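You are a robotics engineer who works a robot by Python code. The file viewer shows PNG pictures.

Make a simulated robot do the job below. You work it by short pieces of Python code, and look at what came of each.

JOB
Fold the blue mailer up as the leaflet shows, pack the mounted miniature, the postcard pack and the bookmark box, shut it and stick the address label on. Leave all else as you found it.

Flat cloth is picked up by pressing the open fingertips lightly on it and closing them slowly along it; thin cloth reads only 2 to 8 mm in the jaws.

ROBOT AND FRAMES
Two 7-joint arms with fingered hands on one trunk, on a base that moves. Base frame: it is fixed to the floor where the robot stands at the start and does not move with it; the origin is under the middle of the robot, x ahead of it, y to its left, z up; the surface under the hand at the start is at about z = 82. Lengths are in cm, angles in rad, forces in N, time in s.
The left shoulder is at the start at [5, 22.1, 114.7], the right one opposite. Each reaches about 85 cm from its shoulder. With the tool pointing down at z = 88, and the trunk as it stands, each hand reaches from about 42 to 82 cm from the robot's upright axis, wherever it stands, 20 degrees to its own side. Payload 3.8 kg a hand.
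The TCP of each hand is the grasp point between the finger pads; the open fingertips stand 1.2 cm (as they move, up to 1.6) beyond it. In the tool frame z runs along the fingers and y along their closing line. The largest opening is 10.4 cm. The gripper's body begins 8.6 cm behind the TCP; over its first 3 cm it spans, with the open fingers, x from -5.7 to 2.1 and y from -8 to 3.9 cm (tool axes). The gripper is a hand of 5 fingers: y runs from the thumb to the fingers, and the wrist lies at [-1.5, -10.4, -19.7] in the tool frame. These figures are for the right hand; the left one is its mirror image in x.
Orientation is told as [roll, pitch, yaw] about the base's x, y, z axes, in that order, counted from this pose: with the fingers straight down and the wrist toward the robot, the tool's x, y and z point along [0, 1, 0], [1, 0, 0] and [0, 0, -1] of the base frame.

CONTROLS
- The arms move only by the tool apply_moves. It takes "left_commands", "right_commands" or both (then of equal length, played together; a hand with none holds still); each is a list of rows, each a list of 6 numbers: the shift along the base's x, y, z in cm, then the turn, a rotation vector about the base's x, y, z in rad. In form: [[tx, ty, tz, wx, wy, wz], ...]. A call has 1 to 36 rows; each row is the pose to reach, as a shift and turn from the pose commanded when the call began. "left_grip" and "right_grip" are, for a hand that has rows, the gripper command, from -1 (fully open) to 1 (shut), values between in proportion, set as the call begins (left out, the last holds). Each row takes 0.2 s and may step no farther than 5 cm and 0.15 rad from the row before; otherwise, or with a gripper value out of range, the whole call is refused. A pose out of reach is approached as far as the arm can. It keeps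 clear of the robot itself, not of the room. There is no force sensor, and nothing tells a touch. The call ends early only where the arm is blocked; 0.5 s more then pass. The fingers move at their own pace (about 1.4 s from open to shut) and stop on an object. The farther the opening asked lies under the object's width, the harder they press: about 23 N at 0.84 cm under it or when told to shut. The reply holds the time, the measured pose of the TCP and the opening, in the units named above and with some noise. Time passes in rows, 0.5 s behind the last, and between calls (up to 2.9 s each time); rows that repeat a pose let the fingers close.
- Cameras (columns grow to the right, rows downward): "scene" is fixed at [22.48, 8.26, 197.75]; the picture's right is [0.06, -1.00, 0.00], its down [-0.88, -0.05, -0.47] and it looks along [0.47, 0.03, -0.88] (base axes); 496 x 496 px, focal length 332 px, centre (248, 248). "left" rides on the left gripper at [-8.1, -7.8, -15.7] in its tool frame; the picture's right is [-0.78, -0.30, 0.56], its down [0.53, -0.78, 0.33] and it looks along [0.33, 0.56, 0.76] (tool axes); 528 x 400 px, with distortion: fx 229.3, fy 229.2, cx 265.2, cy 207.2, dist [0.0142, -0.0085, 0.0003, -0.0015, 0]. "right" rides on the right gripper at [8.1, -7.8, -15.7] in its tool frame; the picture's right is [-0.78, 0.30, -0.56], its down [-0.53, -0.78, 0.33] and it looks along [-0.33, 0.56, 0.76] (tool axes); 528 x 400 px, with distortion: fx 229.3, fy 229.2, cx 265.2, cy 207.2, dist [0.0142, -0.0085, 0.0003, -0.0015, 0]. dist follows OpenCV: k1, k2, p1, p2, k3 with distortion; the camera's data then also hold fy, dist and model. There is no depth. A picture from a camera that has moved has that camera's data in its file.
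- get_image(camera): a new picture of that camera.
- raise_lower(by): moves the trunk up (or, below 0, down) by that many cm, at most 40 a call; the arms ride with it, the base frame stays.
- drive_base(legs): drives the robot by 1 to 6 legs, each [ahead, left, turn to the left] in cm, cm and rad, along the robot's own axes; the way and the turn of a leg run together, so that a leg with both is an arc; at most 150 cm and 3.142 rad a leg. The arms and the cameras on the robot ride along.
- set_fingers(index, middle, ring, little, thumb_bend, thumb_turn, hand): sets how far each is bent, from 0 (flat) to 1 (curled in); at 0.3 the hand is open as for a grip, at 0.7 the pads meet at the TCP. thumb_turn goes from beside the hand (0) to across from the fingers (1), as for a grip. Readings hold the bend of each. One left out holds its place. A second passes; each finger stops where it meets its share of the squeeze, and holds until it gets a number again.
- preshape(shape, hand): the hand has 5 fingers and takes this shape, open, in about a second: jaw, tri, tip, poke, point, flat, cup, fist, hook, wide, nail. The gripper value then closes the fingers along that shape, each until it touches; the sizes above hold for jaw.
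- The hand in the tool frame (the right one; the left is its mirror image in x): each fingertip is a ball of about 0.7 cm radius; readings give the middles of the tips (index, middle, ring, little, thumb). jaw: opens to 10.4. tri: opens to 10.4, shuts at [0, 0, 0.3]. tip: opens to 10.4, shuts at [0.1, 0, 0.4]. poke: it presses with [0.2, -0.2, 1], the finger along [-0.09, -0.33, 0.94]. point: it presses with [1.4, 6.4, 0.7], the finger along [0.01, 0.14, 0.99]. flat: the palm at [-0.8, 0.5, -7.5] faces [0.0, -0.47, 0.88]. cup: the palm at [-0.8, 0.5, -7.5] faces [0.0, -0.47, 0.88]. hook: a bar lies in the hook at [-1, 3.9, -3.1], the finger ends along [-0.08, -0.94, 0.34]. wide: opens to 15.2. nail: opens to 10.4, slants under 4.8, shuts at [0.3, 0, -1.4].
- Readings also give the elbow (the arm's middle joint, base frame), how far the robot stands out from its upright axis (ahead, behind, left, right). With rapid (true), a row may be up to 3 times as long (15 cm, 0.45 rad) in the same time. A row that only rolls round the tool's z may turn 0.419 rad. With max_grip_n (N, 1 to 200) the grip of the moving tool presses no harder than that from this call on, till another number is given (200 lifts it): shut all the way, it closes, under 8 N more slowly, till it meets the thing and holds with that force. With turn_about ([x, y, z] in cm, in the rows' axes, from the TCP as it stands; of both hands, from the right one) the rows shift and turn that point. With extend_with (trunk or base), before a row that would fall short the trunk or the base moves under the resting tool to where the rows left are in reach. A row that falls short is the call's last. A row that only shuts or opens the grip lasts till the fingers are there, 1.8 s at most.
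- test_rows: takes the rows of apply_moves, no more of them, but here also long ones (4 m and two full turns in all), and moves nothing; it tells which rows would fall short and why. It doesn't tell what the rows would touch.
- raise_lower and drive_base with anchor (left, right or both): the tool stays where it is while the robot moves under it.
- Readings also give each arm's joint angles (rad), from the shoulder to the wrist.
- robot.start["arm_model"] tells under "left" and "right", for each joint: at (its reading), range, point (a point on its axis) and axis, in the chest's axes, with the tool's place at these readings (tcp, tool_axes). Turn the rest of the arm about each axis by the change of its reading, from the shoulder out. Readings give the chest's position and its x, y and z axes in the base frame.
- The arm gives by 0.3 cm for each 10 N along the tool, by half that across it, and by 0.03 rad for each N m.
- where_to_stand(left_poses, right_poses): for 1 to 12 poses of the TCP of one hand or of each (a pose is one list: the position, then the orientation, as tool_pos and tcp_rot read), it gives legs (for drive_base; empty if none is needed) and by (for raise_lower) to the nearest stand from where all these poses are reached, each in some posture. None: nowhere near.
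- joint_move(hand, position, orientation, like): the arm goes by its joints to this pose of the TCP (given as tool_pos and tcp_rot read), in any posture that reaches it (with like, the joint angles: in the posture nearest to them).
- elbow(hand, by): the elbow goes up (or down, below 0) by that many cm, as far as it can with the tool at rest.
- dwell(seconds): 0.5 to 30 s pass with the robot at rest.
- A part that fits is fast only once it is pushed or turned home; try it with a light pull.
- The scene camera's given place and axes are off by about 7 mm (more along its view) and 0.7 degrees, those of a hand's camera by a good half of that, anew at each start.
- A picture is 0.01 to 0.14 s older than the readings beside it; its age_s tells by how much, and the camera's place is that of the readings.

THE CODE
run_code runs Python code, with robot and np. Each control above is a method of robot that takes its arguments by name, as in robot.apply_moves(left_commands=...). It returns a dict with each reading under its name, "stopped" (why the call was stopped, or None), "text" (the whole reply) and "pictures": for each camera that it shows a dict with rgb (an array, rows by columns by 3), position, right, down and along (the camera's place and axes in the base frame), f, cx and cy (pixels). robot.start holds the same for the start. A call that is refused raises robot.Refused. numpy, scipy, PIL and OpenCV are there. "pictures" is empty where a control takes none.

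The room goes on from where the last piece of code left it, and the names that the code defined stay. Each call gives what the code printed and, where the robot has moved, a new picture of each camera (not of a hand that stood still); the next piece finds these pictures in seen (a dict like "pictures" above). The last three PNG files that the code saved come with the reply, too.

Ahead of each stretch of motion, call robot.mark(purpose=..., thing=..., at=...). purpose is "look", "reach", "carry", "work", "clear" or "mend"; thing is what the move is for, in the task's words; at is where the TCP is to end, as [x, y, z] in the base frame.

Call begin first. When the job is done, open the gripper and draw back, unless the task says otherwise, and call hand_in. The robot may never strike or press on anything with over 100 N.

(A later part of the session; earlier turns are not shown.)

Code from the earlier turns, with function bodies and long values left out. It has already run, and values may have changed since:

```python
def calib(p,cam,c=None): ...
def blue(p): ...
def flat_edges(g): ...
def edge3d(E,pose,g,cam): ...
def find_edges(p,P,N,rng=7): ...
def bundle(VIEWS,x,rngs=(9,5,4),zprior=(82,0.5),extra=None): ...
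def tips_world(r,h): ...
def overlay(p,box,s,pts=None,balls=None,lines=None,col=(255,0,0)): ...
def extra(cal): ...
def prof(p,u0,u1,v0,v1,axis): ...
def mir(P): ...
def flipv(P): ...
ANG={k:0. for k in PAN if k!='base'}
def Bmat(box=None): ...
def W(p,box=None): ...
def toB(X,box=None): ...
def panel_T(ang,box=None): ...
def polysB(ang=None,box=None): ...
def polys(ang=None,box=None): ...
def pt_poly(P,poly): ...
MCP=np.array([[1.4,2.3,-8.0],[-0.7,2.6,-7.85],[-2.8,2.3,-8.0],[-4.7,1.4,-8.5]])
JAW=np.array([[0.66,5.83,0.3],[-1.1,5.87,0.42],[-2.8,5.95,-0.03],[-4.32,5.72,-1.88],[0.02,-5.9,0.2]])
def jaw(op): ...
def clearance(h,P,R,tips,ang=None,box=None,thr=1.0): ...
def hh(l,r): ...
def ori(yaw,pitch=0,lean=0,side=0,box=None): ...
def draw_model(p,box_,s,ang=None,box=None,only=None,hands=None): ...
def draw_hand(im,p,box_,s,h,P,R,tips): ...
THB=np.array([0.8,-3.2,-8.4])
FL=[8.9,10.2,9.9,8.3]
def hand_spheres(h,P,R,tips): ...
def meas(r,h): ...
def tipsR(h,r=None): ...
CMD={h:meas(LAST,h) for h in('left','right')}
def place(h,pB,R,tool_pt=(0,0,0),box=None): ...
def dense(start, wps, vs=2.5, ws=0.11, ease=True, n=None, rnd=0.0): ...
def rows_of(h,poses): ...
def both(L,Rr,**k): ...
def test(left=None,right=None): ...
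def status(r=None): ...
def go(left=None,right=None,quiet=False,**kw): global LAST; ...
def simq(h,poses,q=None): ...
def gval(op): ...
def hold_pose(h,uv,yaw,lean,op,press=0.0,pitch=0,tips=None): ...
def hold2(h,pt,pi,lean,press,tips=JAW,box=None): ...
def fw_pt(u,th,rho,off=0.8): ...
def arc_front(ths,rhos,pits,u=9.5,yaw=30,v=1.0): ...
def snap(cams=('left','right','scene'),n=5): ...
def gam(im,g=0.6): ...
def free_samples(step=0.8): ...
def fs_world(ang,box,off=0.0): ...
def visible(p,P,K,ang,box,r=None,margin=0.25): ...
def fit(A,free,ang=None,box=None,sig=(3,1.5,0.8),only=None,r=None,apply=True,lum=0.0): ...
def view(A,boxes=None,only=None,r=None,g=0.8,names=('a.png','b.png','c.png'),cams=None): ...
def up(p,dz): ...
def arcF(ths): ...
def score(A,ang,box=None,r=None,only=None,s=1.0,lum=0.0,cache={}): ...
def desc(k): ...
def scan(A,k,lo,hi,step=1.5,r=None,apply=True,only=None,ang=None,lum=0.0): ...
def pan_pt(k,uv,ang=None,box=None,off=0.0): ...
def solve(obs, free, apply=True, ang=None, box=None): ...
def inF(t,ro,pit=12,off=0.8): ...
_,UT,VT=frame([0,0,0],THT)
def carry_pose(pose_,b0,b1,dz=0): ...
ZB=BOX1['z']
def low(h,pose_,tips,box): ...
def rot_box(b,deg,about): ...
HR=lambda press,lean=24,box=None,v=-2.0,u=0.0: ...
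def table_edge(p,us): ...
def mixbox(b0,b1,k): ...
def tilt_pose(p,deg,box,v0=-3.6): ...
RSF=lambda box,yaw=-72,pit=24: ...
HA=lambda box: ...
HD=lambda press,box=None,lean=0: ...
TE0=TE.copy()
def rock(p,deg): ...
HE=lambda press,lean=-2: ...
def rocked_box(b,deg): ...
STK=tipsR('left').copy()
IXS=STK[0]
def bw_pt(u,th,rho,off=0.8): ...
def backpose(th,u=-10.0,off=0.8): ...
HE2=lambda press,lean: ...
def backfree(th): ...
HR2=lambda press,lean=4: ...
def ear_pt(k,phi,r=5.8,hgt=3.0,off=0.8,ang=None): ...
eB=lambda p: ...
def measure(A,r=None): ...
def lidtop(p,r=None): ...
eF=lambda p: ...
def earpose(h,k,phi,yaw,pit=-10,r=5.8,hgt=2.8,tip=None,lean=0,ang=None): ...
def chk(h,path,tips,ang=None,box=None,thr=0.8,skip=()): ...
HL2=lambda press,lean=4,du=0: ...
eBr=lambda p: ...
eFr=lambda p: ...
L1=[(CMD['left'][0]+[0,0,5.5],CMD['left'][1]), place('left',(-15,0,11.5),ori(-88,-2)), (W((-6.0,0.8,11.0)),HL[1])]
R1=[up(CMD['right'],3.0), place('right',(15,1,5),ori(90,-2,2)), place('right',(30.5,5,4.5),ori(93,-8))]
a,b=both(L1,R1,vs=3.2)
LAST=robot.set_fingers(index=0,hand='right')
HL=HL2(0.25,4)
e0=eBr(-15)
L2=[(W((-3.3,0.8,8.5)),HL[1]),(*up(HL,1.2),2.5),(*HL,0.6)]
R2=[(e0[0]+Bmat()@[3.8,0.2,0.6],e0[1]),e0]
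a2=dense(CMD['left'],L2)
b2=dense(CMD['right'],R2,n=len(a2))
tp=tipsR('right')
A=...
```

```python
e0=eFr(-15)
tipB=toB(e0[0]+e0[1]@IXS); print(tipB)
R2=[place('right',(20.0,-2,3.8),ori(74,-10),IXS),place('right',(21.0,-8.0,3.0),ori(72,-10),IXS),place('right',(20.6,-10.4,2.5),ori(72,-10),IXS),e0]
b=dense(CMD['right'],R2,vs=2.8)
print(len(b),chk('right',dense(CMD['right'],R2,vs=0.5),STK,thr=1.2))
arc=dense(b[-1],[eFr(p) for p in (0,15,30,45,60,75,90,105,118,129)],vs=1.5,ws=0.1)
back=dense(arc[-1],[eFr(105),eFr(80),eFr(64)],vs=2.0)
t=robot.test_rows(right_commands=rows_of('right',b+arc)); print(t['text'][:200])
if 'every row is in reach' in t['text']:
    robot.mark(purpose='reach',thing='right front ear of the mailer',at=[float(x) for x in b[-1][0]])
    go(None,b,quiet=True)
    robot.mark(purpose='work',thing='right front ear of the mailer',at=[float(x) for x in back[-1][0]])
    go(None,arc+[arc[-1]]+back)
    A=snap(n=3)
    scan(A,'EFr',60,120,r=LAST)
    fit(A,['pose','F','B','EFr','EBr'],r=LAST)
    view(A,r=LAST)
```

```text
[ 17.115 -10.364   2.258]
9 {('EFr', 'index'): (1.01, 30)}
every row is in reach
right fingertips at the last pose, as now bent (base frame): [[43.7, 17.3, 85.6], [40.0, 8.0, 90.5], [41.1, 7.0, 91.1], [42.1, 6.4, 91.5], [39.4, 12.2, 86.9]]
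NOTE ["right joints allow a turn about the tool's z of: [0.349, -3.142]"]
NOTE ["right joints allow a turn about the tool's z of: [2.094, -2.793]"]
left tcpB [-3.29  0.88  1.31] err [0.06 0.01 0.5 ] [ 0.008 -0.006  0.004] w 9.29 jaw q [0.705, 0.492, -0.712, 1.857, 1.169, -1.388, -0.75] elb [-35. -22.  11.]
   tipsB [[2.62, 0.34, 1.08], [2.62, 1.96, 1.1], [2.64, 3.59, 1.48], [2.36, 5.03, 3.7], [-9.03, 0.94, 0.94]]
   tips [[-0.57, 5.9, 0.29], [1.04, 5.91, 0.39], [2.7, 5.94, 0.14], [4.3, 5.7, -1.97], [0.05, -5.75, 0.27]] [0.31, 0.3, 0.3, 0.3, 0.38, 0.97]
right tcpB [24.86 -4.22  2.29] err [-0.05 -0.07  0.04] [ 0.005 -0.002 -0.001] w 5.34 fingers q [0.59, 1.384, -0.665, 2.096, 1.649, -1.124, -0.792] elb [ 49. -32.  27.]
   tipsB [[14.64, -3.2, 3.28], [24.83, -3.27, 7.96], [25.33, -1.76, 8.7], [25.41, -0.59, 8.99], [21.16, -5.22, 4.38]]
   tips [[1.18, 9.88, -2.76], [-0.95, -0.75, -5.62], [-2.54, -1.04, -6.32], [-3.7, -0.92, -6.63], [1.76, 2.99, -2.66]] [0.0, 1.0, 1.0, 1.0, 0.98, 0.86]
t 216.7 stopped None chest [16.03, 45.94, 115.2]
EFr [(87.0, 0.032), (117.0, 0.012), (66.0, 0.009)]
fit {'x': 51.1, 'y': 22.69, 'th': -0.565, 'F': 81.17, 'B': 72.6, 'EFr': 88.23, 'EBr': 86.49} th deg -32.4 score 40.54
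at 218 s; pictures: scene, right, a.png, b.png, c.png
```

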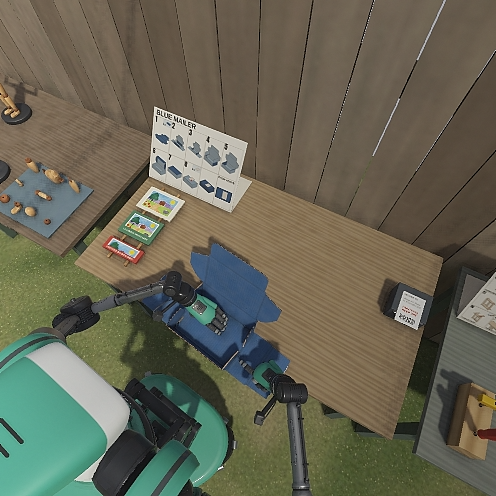

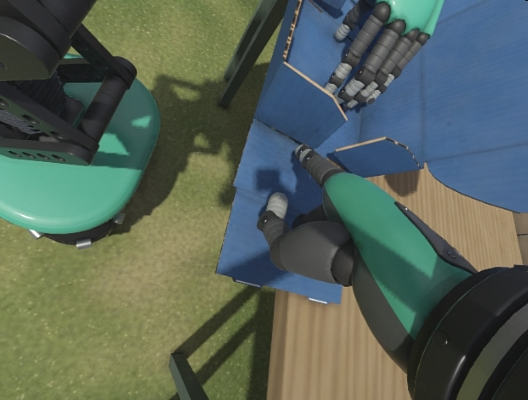

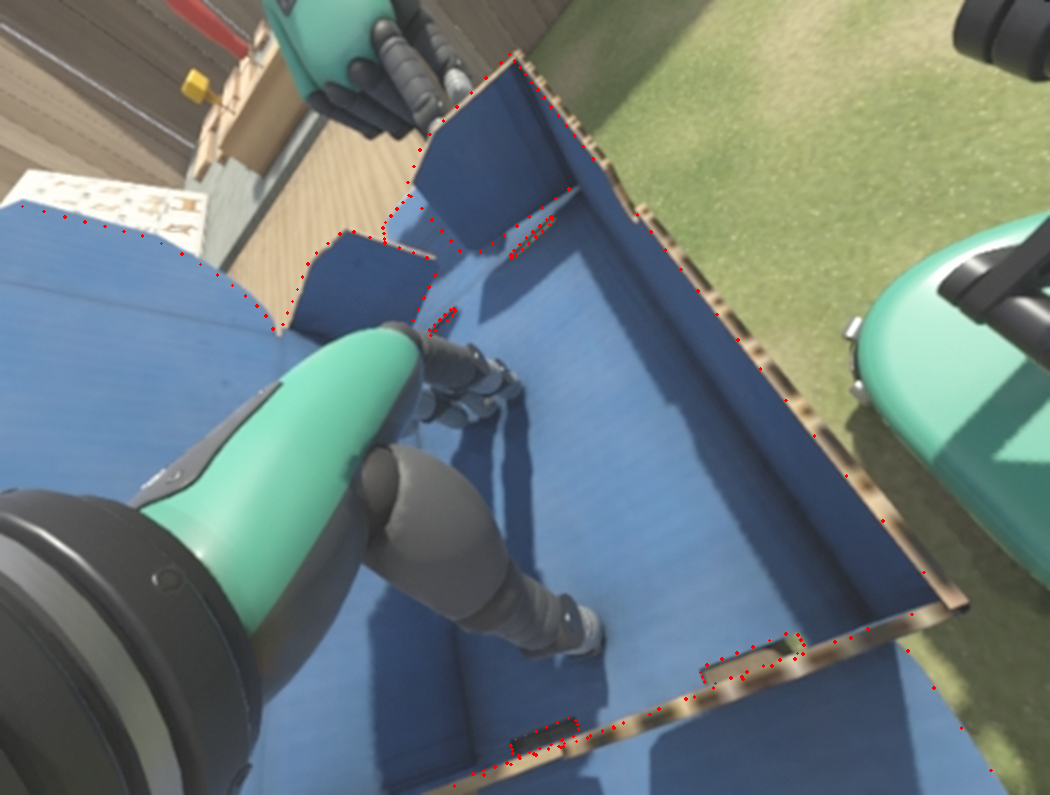

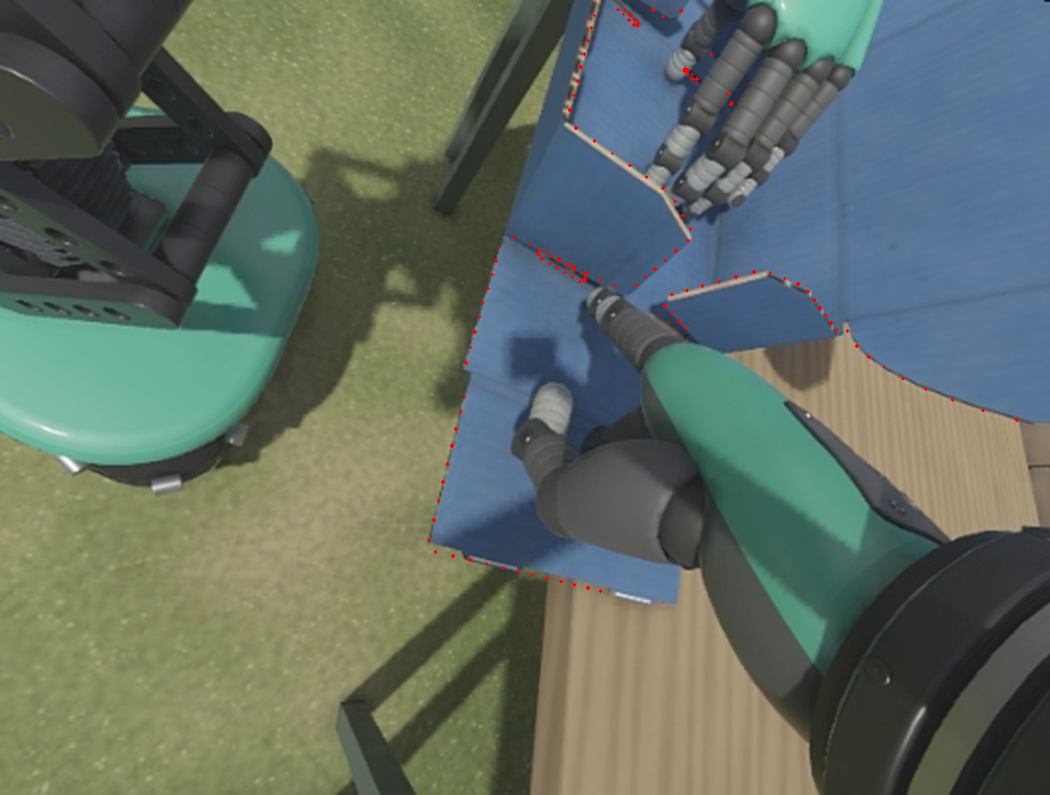

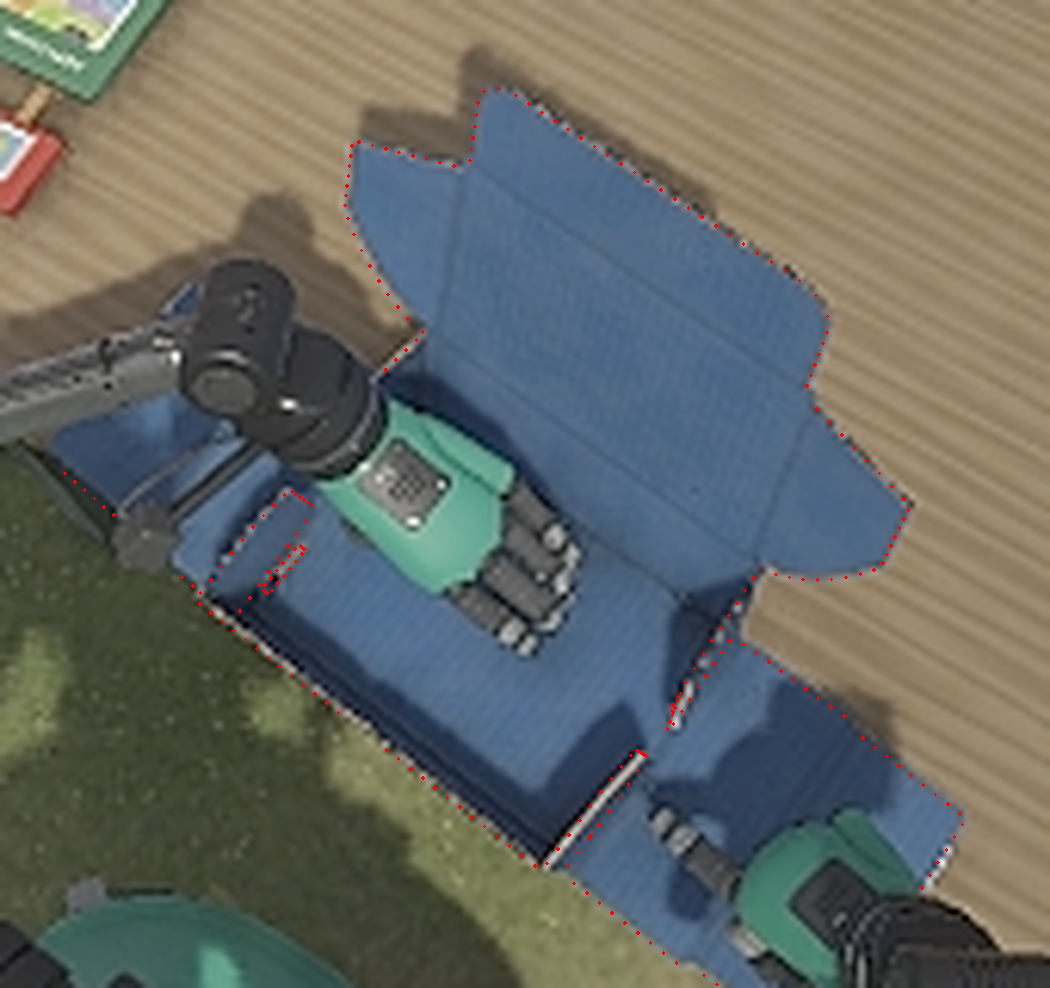

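```python
print(toB(TE0),Bmat().T@UT,Bmat().T@VT,MCP,THB,FL)
def tbl_d(X):
    a=-(X-TE0)@VT; b=X[:,2]-(ZB-0.1)   # a>0: in front of the edge; b>0: above the top
    return np.where((a>0)&(b>0),np.hypot(a,b),np.maximum(a,b))
def clearance(h,P,R,tips,ang=None,box=None,thr=1.0):
    X,rad,nm=hand_spheres(h,P,R,tips); out={}
    for k,poly in polys(ang,box).items():
        d=pt_poly(X,poly)-rad-0.08
        for i in np.where(d<thr)[0]: out[(k,nm[i])]=round(float(min(out.get((k,nm[i]),9),d[i])),2)
    d=tbl_d(X)-rad
    for i in np.where(d<thr)[0]: out[('tbl',nm[i])]=round(float(min(out.get(('tbl',nm[i]),9),d[i])),2)
    return out
def flap_ang(s,O,G,I): return dict(ANG,**{'O'+s:O,'G'+s:G,'I'+s:I})
def flap_pt(s,O,G,I,r,v,off=0.8): return toB(pan_pt('I'+s,((1 if s=='r' else -1)*(20.35+r),v),flap_ang(s,O,G,I),off=-off))
def el(O,r=4.5): k=min(O/40,1)*33/(r+8.3); return O,k*(r+0.7),k*r
IXR=np.array([1.18,9.85,-2.72]); STR=np.array(tipsR('right')); STR[0]=IXR
lift=lambda O:place('right',flap_pt('r',*el(O),4.5,np.interp(O,[0,40,85],[-5.3,-4.8,-2.5])),ori(np.interp(O,[0,40,85],[66,72,88]),np.interp(O,[0,30,85],[44,52,52])),IXR)
for O in (0,10,20,30,40,55,70,85):
    q=lift(O); print(O,flap_pt('r',*el(O),4.5,-5).round(1),toB(q[0]).round(1),clearance('right',*q,STR,flap_ang('r',*el(O)),thr=1.5),simq('right',[q]))
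APP=[place('right',(20,-7.5,4.0),ori(72,8),IXR),place('right',(24.5,-10.5,3.2),ori(66,28),IXR),place('right',(26.0,-10.8,0.5),ori(64,40),IXR),place('right',(26.0,-9.6,-1.9),ori(65,44),IXR),place('right',(24.9,-5.3,-1.9),ori(66,44),IXR)]
print(chk('right',dense(CMD['right'],APP,vs=0.5,ws=0.03),STR,thr=1.5))
pa=dense(CMD['right'],APP,vs=3,ws=0.12); pl=dense(pa[-1],[lift(O) for O in (0,10,20,30,40,55,70,85)],vs=2.2)
print(len(pa),len(pl),simq('right',pa),simq('right',pa+pl)); test(None,pa+pl)
```

```text
[-1.407 -3.231 -0.1  ] [0.99  0.139 0.   ] [-0.139  0.99   0.   ] [[ 1.4   2.3  -8.  ]
 [-0.7   2.6  -7.85]
 [-2.8   2.3  -8.  ]
 [-4.7   1.4  -8.5 ]] [ 0.8 -3.2 -8.4] [8.9, 10.2, 9.9, 8.3]
0 [24.9 -5.  -0.8] [30.1 -6.3 -9.6] {('Ir', 'index'): 0.02} (array([-0.21,  0.77,  0.11,  1.38,  2.35, -1.32, -1.95]), np.float64(0.0))
10 [24.8 -5.   2. ] [29.6 -5.9 -7.1] {('Ir', 'index'): 0.02} (array([-0.19,  0.7 ,  0.2 ,  1.42,  2.28, -1.4 , -1.87]), np.float64(0.0))
20 [24.  -5.   4.7] [28.5 -5.5 -4.6] {('Ir', 'index'): 0.02} (array([-0.19,  0.69,  0.22,  1.47,  2.29, -1.42, -1.82]), np.float64(0.0))
30 [22.7 -5.   7.1] [26.8 -5.1 -2.3] {('Ir', 'index'): 0.02} (array([-0.18,  0.68,  0.22,  1.52,  2.31, -1.42, -1.78]), np.float64(0.0))
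40 [20.9 -5.   9.2] [25.  -4.9 -0.2] {('Ir', 'index'): 0.02} (array([-0.19,  0.7 ,  0.22,  1.61,  2.32, -1.38, -1.73]), np.float64(0.0))
55 [18.2 -5.  11.2] [22.3 -3.7  1.7] {('Ir', 'index'): 0.02} (array([-0.09,  0.74,  0.12,  1.63,  2.32, -1.38, -1.67]), np.float64(0.0))
70 [15.1 -5.  12.4] [19.2 -2.6  3. ] {('Ir', 'index'): 0.02} (array([ 0.04,  0.79, -0.04,  1.62,  2.35, -1.36, -1.66]), np.float64(0.0))
85 [11.8 -5.  12.8] [15.8 -1.5  3.3] {('Ir', 'index'): 0.02} (array([ 0.21,  0.79, -0.21,  1.58,  2.35, -1.36, -1.65]), np.float64(0.0))
{('Ir', 'index'): (1.12, 46)}
12 12 (array([ 1.99,  1.88, -2.55,  1.86,  2.84, -0.87, -2.14]), np.float64(10.69)) (array([ 2.22,  1.67, -2.55,  2.07,  2.84, -0.9 , -1.91]), np.float64(11.24))
TEST every row is in reach
right fingertips at the last pose, as now bent (base frame): [[42.6, 14.0, 94.8], [39.5, 5.5, 88.3], [40.4, 4.1, 88.4], [41.2, 3.2, 88.6], [39.8, 10.9, 89.3]]
at 220 s; pictures: scene
```

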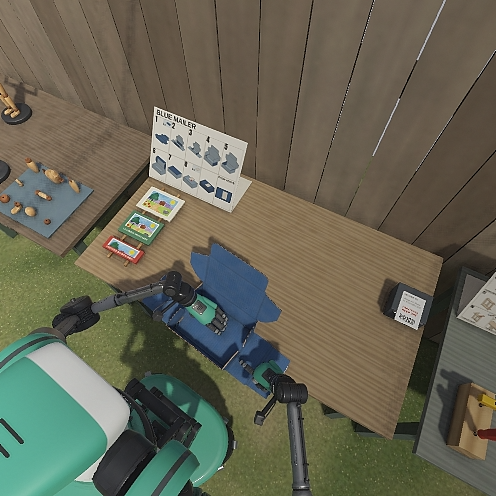

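```python
pl=dense(pa[-1],[lift(O) for O in (0,10,20,30,40,55,70)],vs=2.2)
robot.mark(purpose='reach',thing='right side flap of the mailer, from below',at=[float(x) for x in pa[-1][0]])
r=go(None,pa)
e=np.linalg.norm(meas(r,'right')[0]-pa[-1][0]); print(e)
if not r['stopped'] and e<0.5:
    robot.mark(purpose='work',thing='right side wall of the mailer',at=[float(x) for x in pl[-1][0]])
    go(None,pl)
    ANG.update(flap_ang('r',*el(70)))
A=snap(n=3)
fit(A,['Or','Gr','Ir','F','B'],r=LAST)
view(A,r=LAST)
```

```text
NOTE ["right joints allow a turn about the tool's z of: [1.396, -1.571]"]
left tcpB [-3.35  0.95  1.3 ] err [0.04 0.05 0.49] [ 0.011 -0.009  0.002] w 9.16 jaw q [0.702, 0.494, -0.712, 1.857, 1.171, -1.384, -0.757] elb [-35. -22.  11.]
   tipsB [[2.56, 0.41, 1.09], [2.57, 2.02, 1.11], [2.59, 3.65, 1.5], [2.3, 5.08, 3.72], [-9.03, 0.85, 1.12]]
   tips [[-0.57, 5.9, 0.29], [1.04, 5.91, 0.39], [2.7, 5.94, 0.14], [4.3, 5.7, -1.97], [-0.1, -5.69, 0.05]] [0.31, 0.3, 0.3, 0.3, 0.38, 0.97]
right tcpB [ 30.18  -6.22 -10.66] err [0.06 0.11 0.04] [0.004 0.006 0.002] w 5.44 fingers q [-0.126, 0.548, 0.297, 1.323, 2.059, -1.494, -1.871] elb [ 37. -41.   8.]
   tipsB [[25.07, -5.21, -1.76], [34.65, -7.16, -7.17], [35.93, -5.99, -6.87], [36.52, -4.99, -6.57], [29.22, -7.72, -6.67]]
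   tips [[1.14, 9.86, -2.8], [-0.95, -0.75, -5.62], [-2.54, -1.04, -6.32], [-3.7, -0.92, -6.63], [1.76, 2.99, -2.66]] [0.0, 1.0, 1.0, 1.0, 0.98, 0.86]
t 224.0 stopped None chest [16.16, 45.81, 115.44]
0.13326834070993593
NOTE ["right joints allow a turn about the tool's z of: [1.396, -1.745]"]
left tcpB [-3.33  0.95  1.32] err [0.05 0.05 0.51] [ 0.008 -0.01   0.001] w 9.15 jaw q [0.703, 0.494, -0.71, 1.859, 1.173, -1.384, -0.756] elb [-35. -22.  11.]
   tipsB [[2.57, 0.4, 1.11], [2.58, 2.01, 1.14], [2.61, 3.65, 1.52], [2.32, 5.08, 3.74], [-9.02, 0.86, 1.13]]
   tips [[-0.57, 5.9, 0.29], [1.04, 5.91, 0.39], [2.7, 5.94, 0.14], [4.3, 5.7, -1.97], [-0.1, -5.69, 0.05]] [0.31, 0.3, 0.3, 0.3, 0.38, 0.97]
right tcpB [19.09 -2.65  3.07] err [-0.07 -0.05  0.09] [0.002 0.004 0.007] w 5.7 fingers q [0.049, 0.578, 0.133, 1.63, 2.138, -1.51, -1.541] elb [ 37. -37.   8.]
   tipsB [[15.21, -3.27, 12.98], [24.07, -2.3, 5.92], [24.99, -0.81, 6.12], [25.3, 0.32, 6.4], [19.15, -4.43, 7.06]]
   tips [[1.07, 10.16, -3.08], [-0.95, -0.75, -5.62], [-2.54, -1.04, -6.32], [-3.7, -0.92, -6.63], [1.76, 2.99, -2.66]] [0.0, 1.0, 1.0, 1.0, 0.98, 0.86]
t 226.8 stopped None chest [16.21, 45.79, 115.16]
fit {'Or': 75.68, 'Gr': -40.12, 'Ir': 52.11, 'F': 81.56, 'B': 72.9} th deg -32.4 score 39.81
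at 228 s; pictures: scene, right, a.png, b.png, c.png
```

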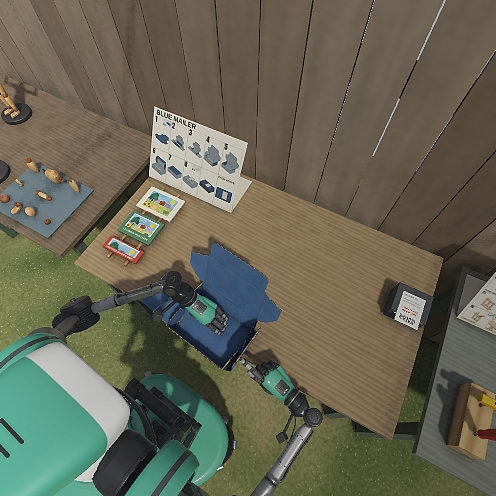

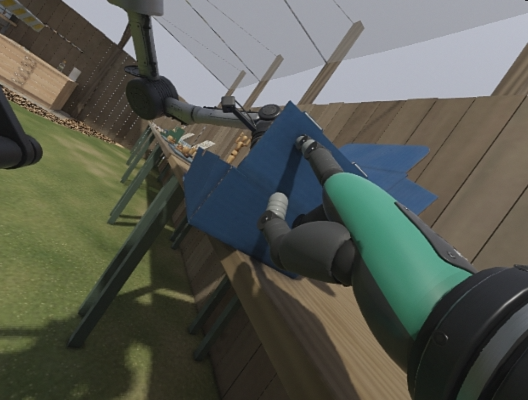

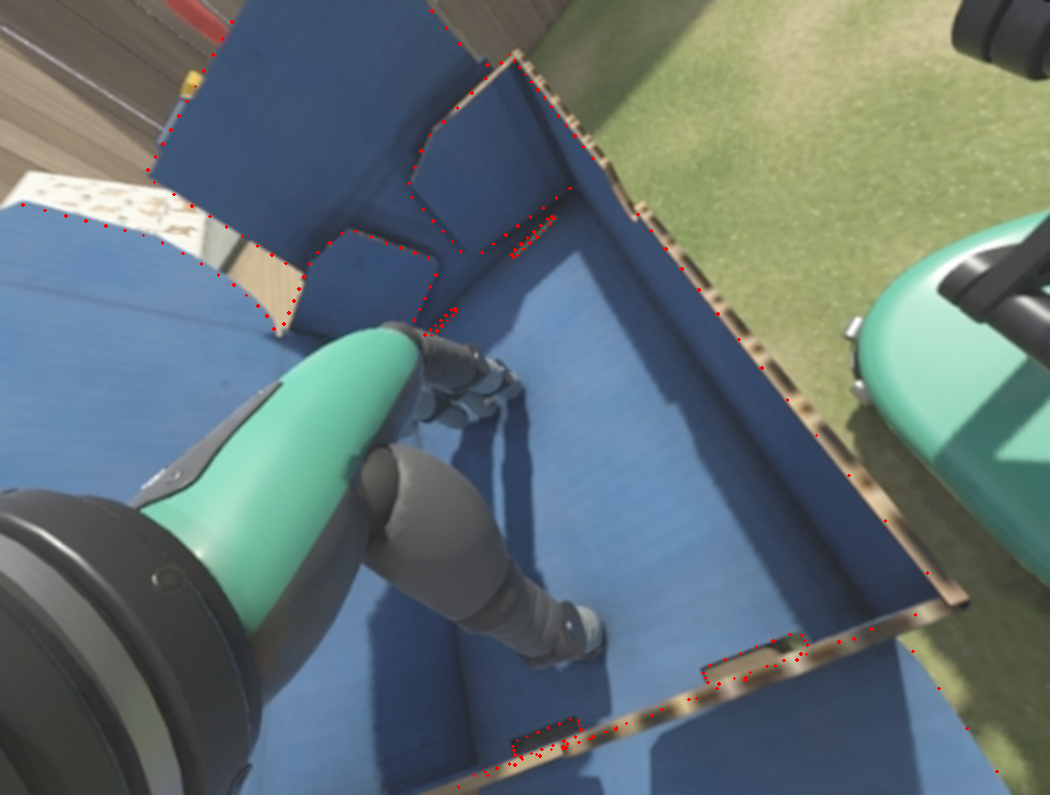

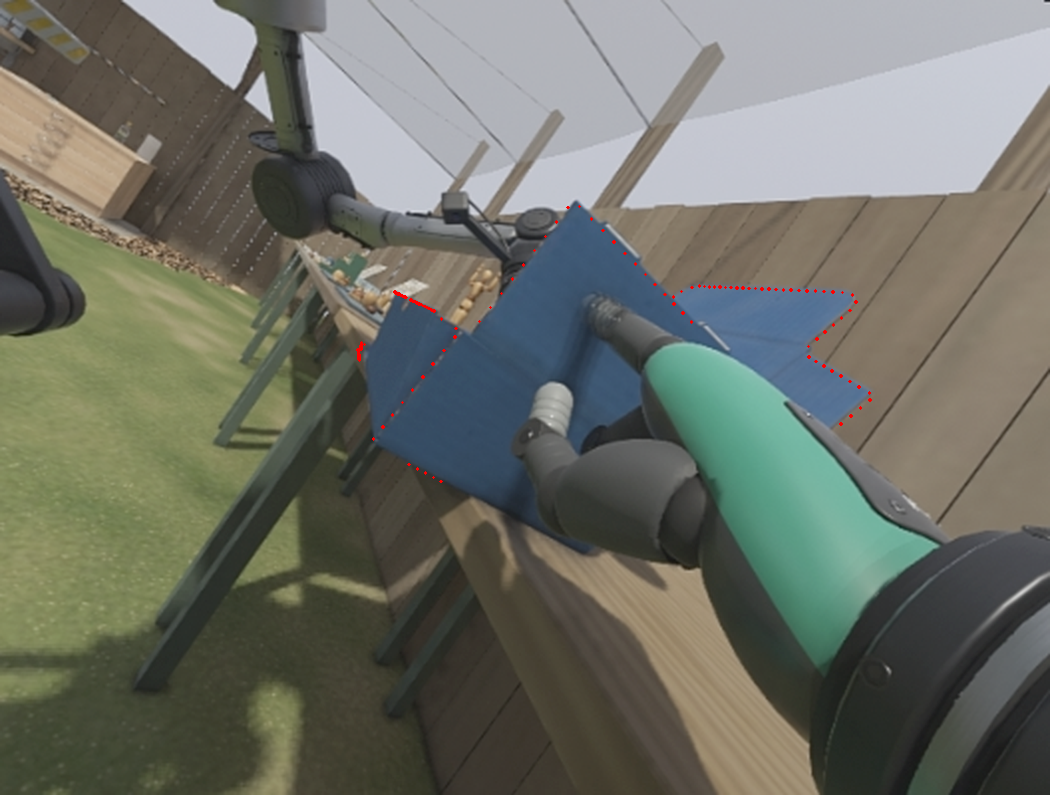

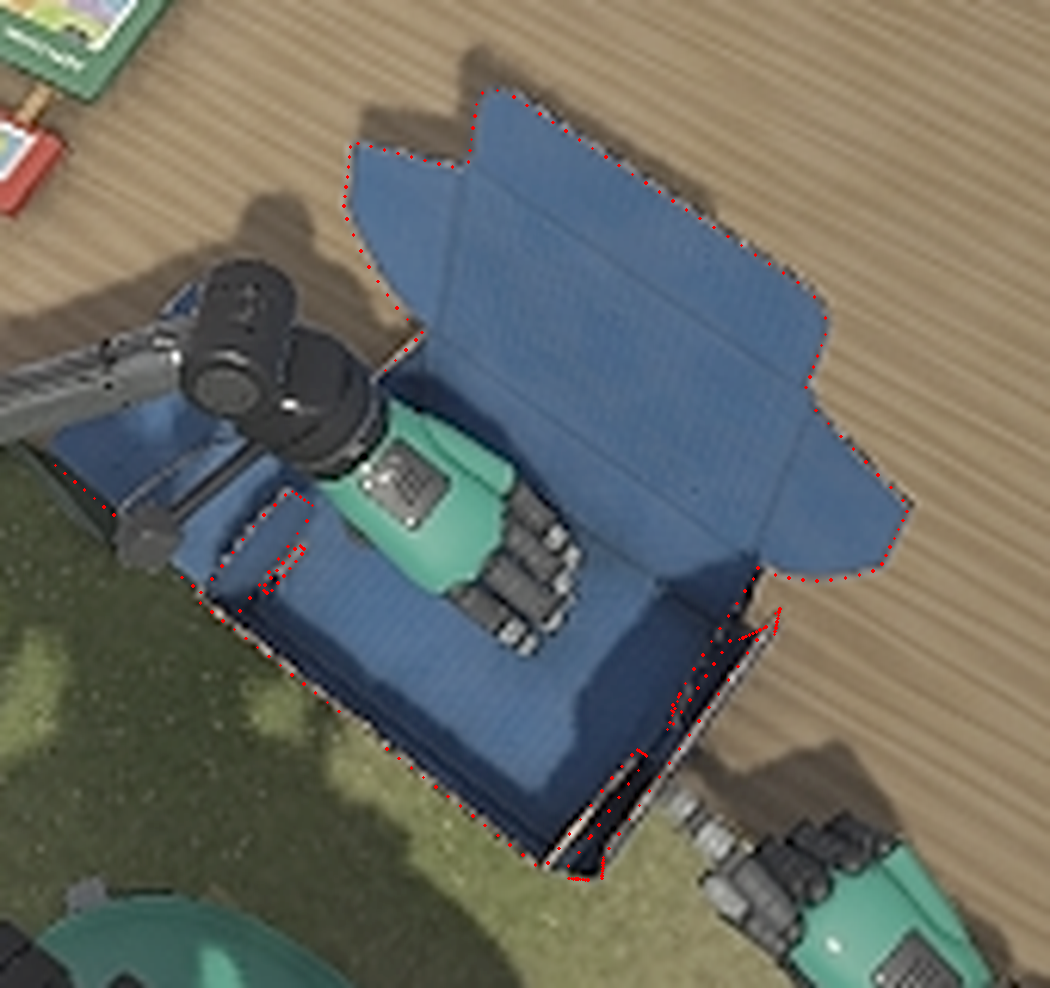

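```python
ANG.update(Or=73,Gr=7,Ir=7)
robot.mark(purpose='work',thing='right side wall of the mailer: spread the hand for the roll-over',at=[float(x) for x in CMD['right'][0]])
LAST=robot.set_fingers(index=0.4,middle=0.4,ring=0.4,little=0.4,thumb_bend=0.665,thumb_turn=0.97,hand='right')
status()
A=snap(n=3)
scan(A,'Or',30,95,r=LAST)
view(A,r=LAST)
```

```text
left tcpB [-3.34  0.93  1.3 ] err [0.05 0.04 0.49] [ 0.008 -0.007  0.005] w 9.13 jaw q [0.703, 0.494, -0.712, 1.859, 1.171, -1.386, -0.754] elb [-35. -22.  11.]
   tipsB [[2.57, 0.41, 1.08], [2.58, 2.02, 1.1], [2.59, 3.66, 1.48], [2.31, 5.09, 3.7], [-9.02, 0.82, 1.13]]
   tips [[-0.57, 5.9, 0.29], [1.04, 5.91, 0.39], [2.7, 5.94, 0.14], [4.3, 5.7, -1.97], [-0.1, -5.69, 0.05]] [0.31, 0.3, 0.3, 0.3, 0.38, 0.97]
right tcpB [19.14 -2.66  3.08] err [-0.02 -0.07  0.1 ] [0.002 0.004 0.007] w 7.37 fingers q [0.049, 0.578, 0.134, 1.632, 2.14, -1.508, -1.541] elb [ 37. -37.   9.]
   tipsB [[14.98, -2.87, 9.93], [21.37, -2.06, 4.86], [22.41, -0.4, 4.93], [23.32, 0.7, 5.37], [19.63, -3.2, 2.31]]
   tips [[0.69, 7.93, -0.95], [-0.87, 0.1, -2.79], [-2.64, -0.36, -3.48], [-3.85, -0.49, -4.36], [0.47, -0.94, 0.03]] [0.16, 0.82, 0.84, 0.85, 0.4, 1.0]
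t 229.6 stopped None chest [16.2, 45.79, 115.16]
Or [(75.0, 0.041), (90.0, 0.016), (94.5, 0.015)]
at 232 s; pictures: scene, right, a.png, b.png, c.png
```

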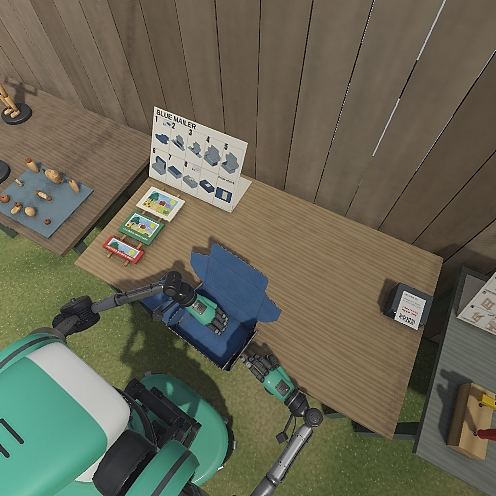

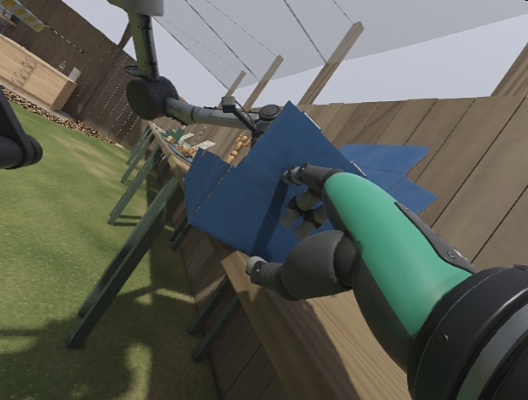

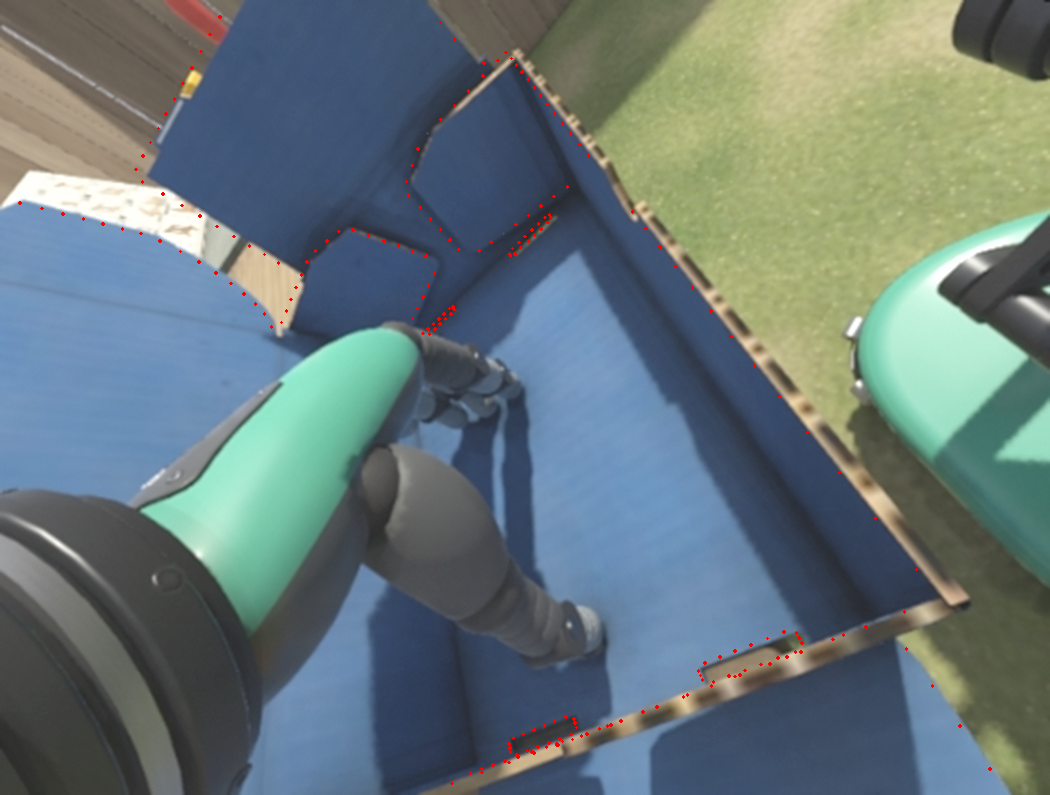

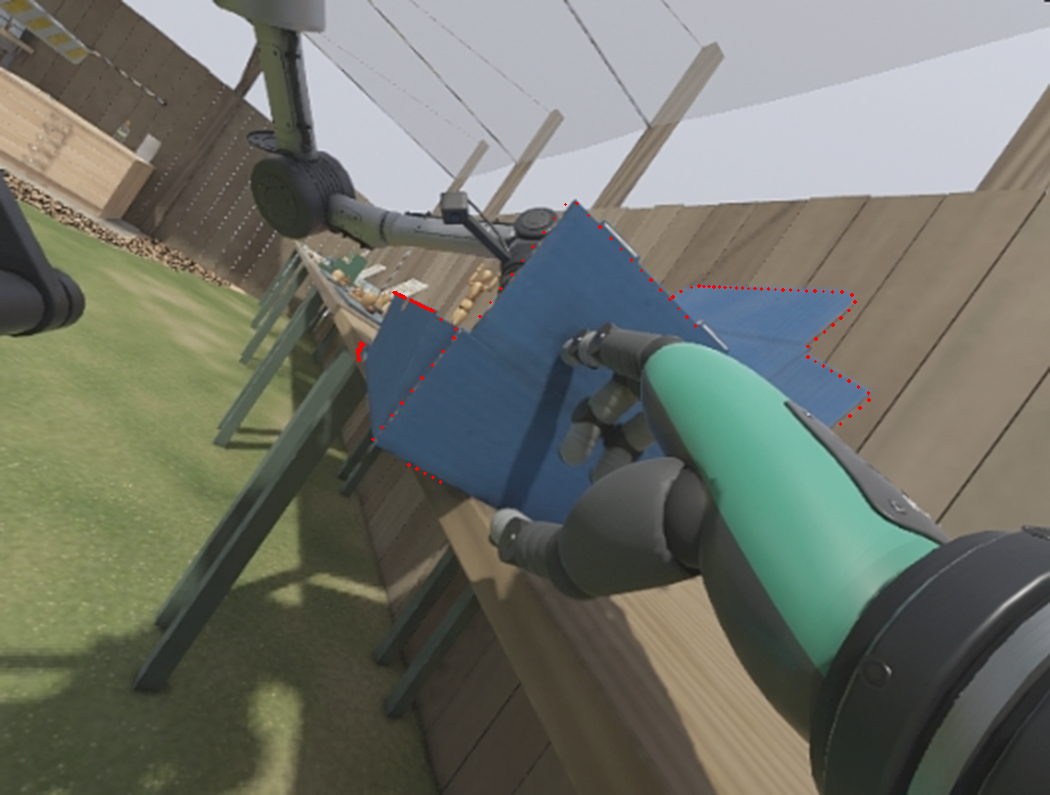

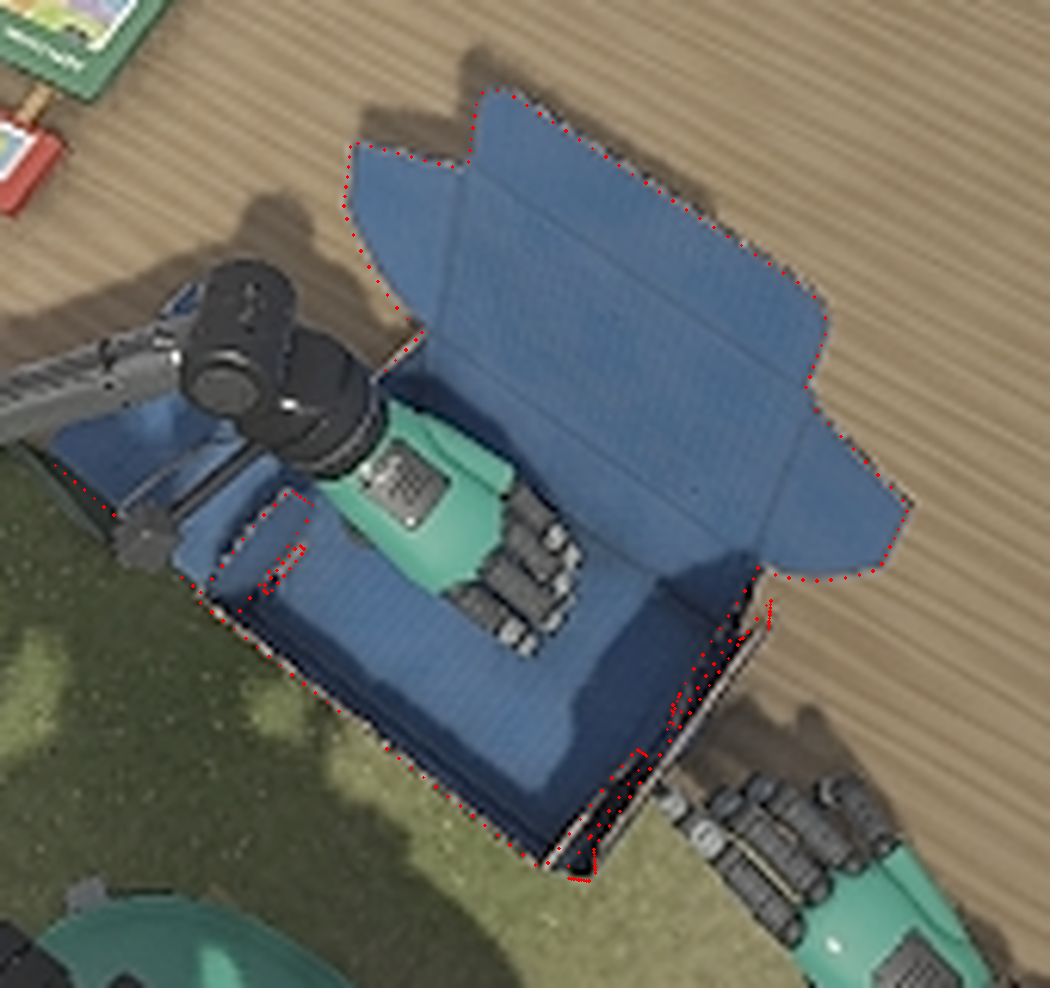

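```python
CS=np.array([[0.63,4.65,0.6],[-1.1,4.65,0.7],[-2.75,4.75,0.3],[-4.3,4.6,-1.5],[0.47,-0.94,0.03]])
def sw(h,O,psi,r,pit,tips,v=-0.3,G=None,lean=0):
    s=h[0]; G=psi/2 if G is None else G
    return place(h,flap_pt(s,O,G,psi-G,r,v),ori(90 if h=='right' else -90,pit,lean),tips[1])
LH=(*meas(LAST,'left'),tipsR('left'))
for O,psi,r,pit in ((82,15,2.5,50),(89,30,4.6,46),(90,60,4.8,42),(90,90,4.6,36),(90,110,4.8,25),(90,125,5.2,15),(90,140,5.9,2)):
    q=sw('right',O,psi,r,pit,CS); an=flap_ang('r',O,psi/2,psi/2); an.update(F=87,B=85)
    print(psi,toB(q[0]).round(1),toB(q[0]+CS@q[1].T)[[1,4]].round(2).tolist(),clearance('right',*q,CS,an,thr=0.7),hh(LH,(*q,CS)),clearance('left',*LH,an,thr=2.0).get(('Ir','middle')))
p1=dense(CMD['right'],[sw('right',82,15,2.5,50,CS),sw('right',89,30,4.6,46,CS)],n=13)
robot.mark(purpose='work',thing='right side wall of the mailer',at=[float(x) for x in p1[-1][0]])
go(None,p1)
ANG.update(Or=89,Gr=15,Ir=15)
A=snap(n=3)
def fit_flap(A,s,r=None,Os=np.arange(70,100,1.5),ps=np.arange(0,190,2.5),fr=0.5):
    O0=ANG['O'+s]; ps0=ANG['G'+s]+ANG['I'+s]
    for it in range(2):
        sc=[score(A,flap_ang(s,O,ps0*fr,ps0*(1-fr)),r=r,only=['O'+s]) for O in Os]; O0=Os[int(np.argmax(sc))]
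        sc=np.array([score(A,flap_ang(s,O0,p*fr,p*(1-fr)),r=r,only=['I'+s]) for p in ps]); ps0=ps[int(np.argmax(sc))]
    ANG.update(flap_ang(s,float(O0),ps0*fr,ps0*(1-fr))); print('flap',O0,ps0)
fit_flap(A,'r',LAST,ps=np.arange(0,70,2.))
fit(A,['F','B','EFr','EBr'],r=LAST)
view(A,r=LAST)
```

```text
15 [17.1 -1.4  7.7] [[13.59, -0.3, 10.82], [17.69, -1.87, 6.97]] {('Ir', 'index'): 0.1, ('Ir', 'middle'): 0.02, ('Ir', 'ring'): 0.3} (10.2, 'middle', 'middle') None
30 [14.2 -1.4  9.9] [[10.46, -0.3, 12.71], [14.83, -1.87, 9.15]] {('Ir', 'index'): 0.12, ('Ir', 'middle'): 0.02, ('Ir', 'ring'): 0.38} (8.6, 'middle', 'middle') None
60 [11.8 -1.4  8.7] [[7.92, -0.3, 11.32], [12.53, -1.87, 8.08]] {('EFr', 'thumb'): 0.61, ('Or', 'thumb'): -0.11, ('Gr', 'thumb'): -0.12, ('Ir', 'index'): 0.12, ('Ir', 'middle'): 0.02, ('Ir', 'ring'): 0.43, ('Ir', 'thumb'): 0.08} (5.9, 'middle', 'middle') None
90 [11.1 -1.4  6.7] [[6.94, -0.3, 8.91], [11.85, -1.87, 6.17]] {('EFr', 'thumb'): -0.72, ('Or', 'thumb'): -0.6, ('Gr', 'thumb'): 0.35, ('Ir', 'index'): 0.1, ('Ir', 'middle'): 0.02, ('Ir', 'ring'): 0.4} (3.7, 'middle', 'middle') 1.48
110 [11.2 -1.4  5.8] [[6.67, -0.3, 7.13], [12.02, -1.87, 5.38]] {('EFr', 'thumb'): -0.67, ('Or', 'thumb'): -0.77, ('Ir', 'index'): 0.09, ('Ir', 'middle'): 0.02, ('Ir', 'ring'): 0.37} (2.5, 'middle', 'ring') 0.77
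125 [11.4 -1.4  5.1] [[6.69, -0.3, 5.62], [12.26, -1.87, 4.82]] {('EFr', 'thumb'): -0.43, ('Or', 'thumb'): -0.55, ('Ir', 'index'): 0.08, ('Ir', 'middle'): 0.02, ('Ir', 'ring'): 0.35} (2.2, 'middle', 'ring') 1.79
140 [11.6 -1.4  4.4] [[6.97, -0.3, 3.85], [12.58, -1.87, 4.33]] {('EFr', 'thumb'): -0.11, ('Or', 'thumb'): -0.23, ('Ir', 'index'): 0.08, ('Ir', 'middle'): 0.02, ('Ir', 'ring'): 0.35} (2.0, 'middle', 'ring') None
NOTE ["right joints allow a turn about the tool's z of: [3.665, -2.094]"]
left tcpB [-3.37  0.95  1.32] err [0.01 0.05 0.51] [ 0.008 -0.008  0.007] w 9.16 jaw q [0.703, 0.494, -0.71, 1.861, 1.169, -1.386, -0.75] elb [-35. -22.  11.]
   tipsB [[2.54, 0.43, 1.1], [2.54, 2.05, 1.13], [2.55, 3.68, 1.5], [2.26, 5.11, 3.72], [-9.06, 0.82, 1.15]]
   tips [[-0.57, 5.9, 0.29], [1.04, 5.91, 0.39], [2.7, 5.94, 0.14], [4.3, 5.7, -1.97], [-0.1, -5.69, 0.05]] [0.31, 0.3, 0.3, 0.3, 0.38, 0.97]
right tcpB [14.19 -1.35  9.8 ] err [-0.01  0.05 -0.05] [0.003 0.006 0.002] w 6.51 fingers q [0.243, 0.641, -0.007, 1.775, 2.082, -1.463, -1.295] elb [ 39. -32.  10.]
   tipsB [[9.73, -2.11, 14.67], [10.74, -0.25, 12.85], [11.04, 1.36, 13.16], [12.11, 2.89, 13.97], [14.82, -1.8, 8.49]]
   tips [[0.73, 6.61, -0.14], [-1.12, 4.58, 0.39], [-2.73, 4.6, -0.04], [-4.26, 4.44, -1.37], [0.45, -1.38, 0.44]] [0.27, 0.4, 0.4, 0.44, 0.67, 0.99]
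t 235.7 stopped None chest [16.19, 45.78, 115.11]
flap 80.5 4.0
fit {'F': 81.28, 'B': 72.88, 'EFr': 75.13, 'EBr': 93.56} th deg -32.4 score 34.34
at 237 s; pictures: scene, right, a.png, b.png, c.png
```

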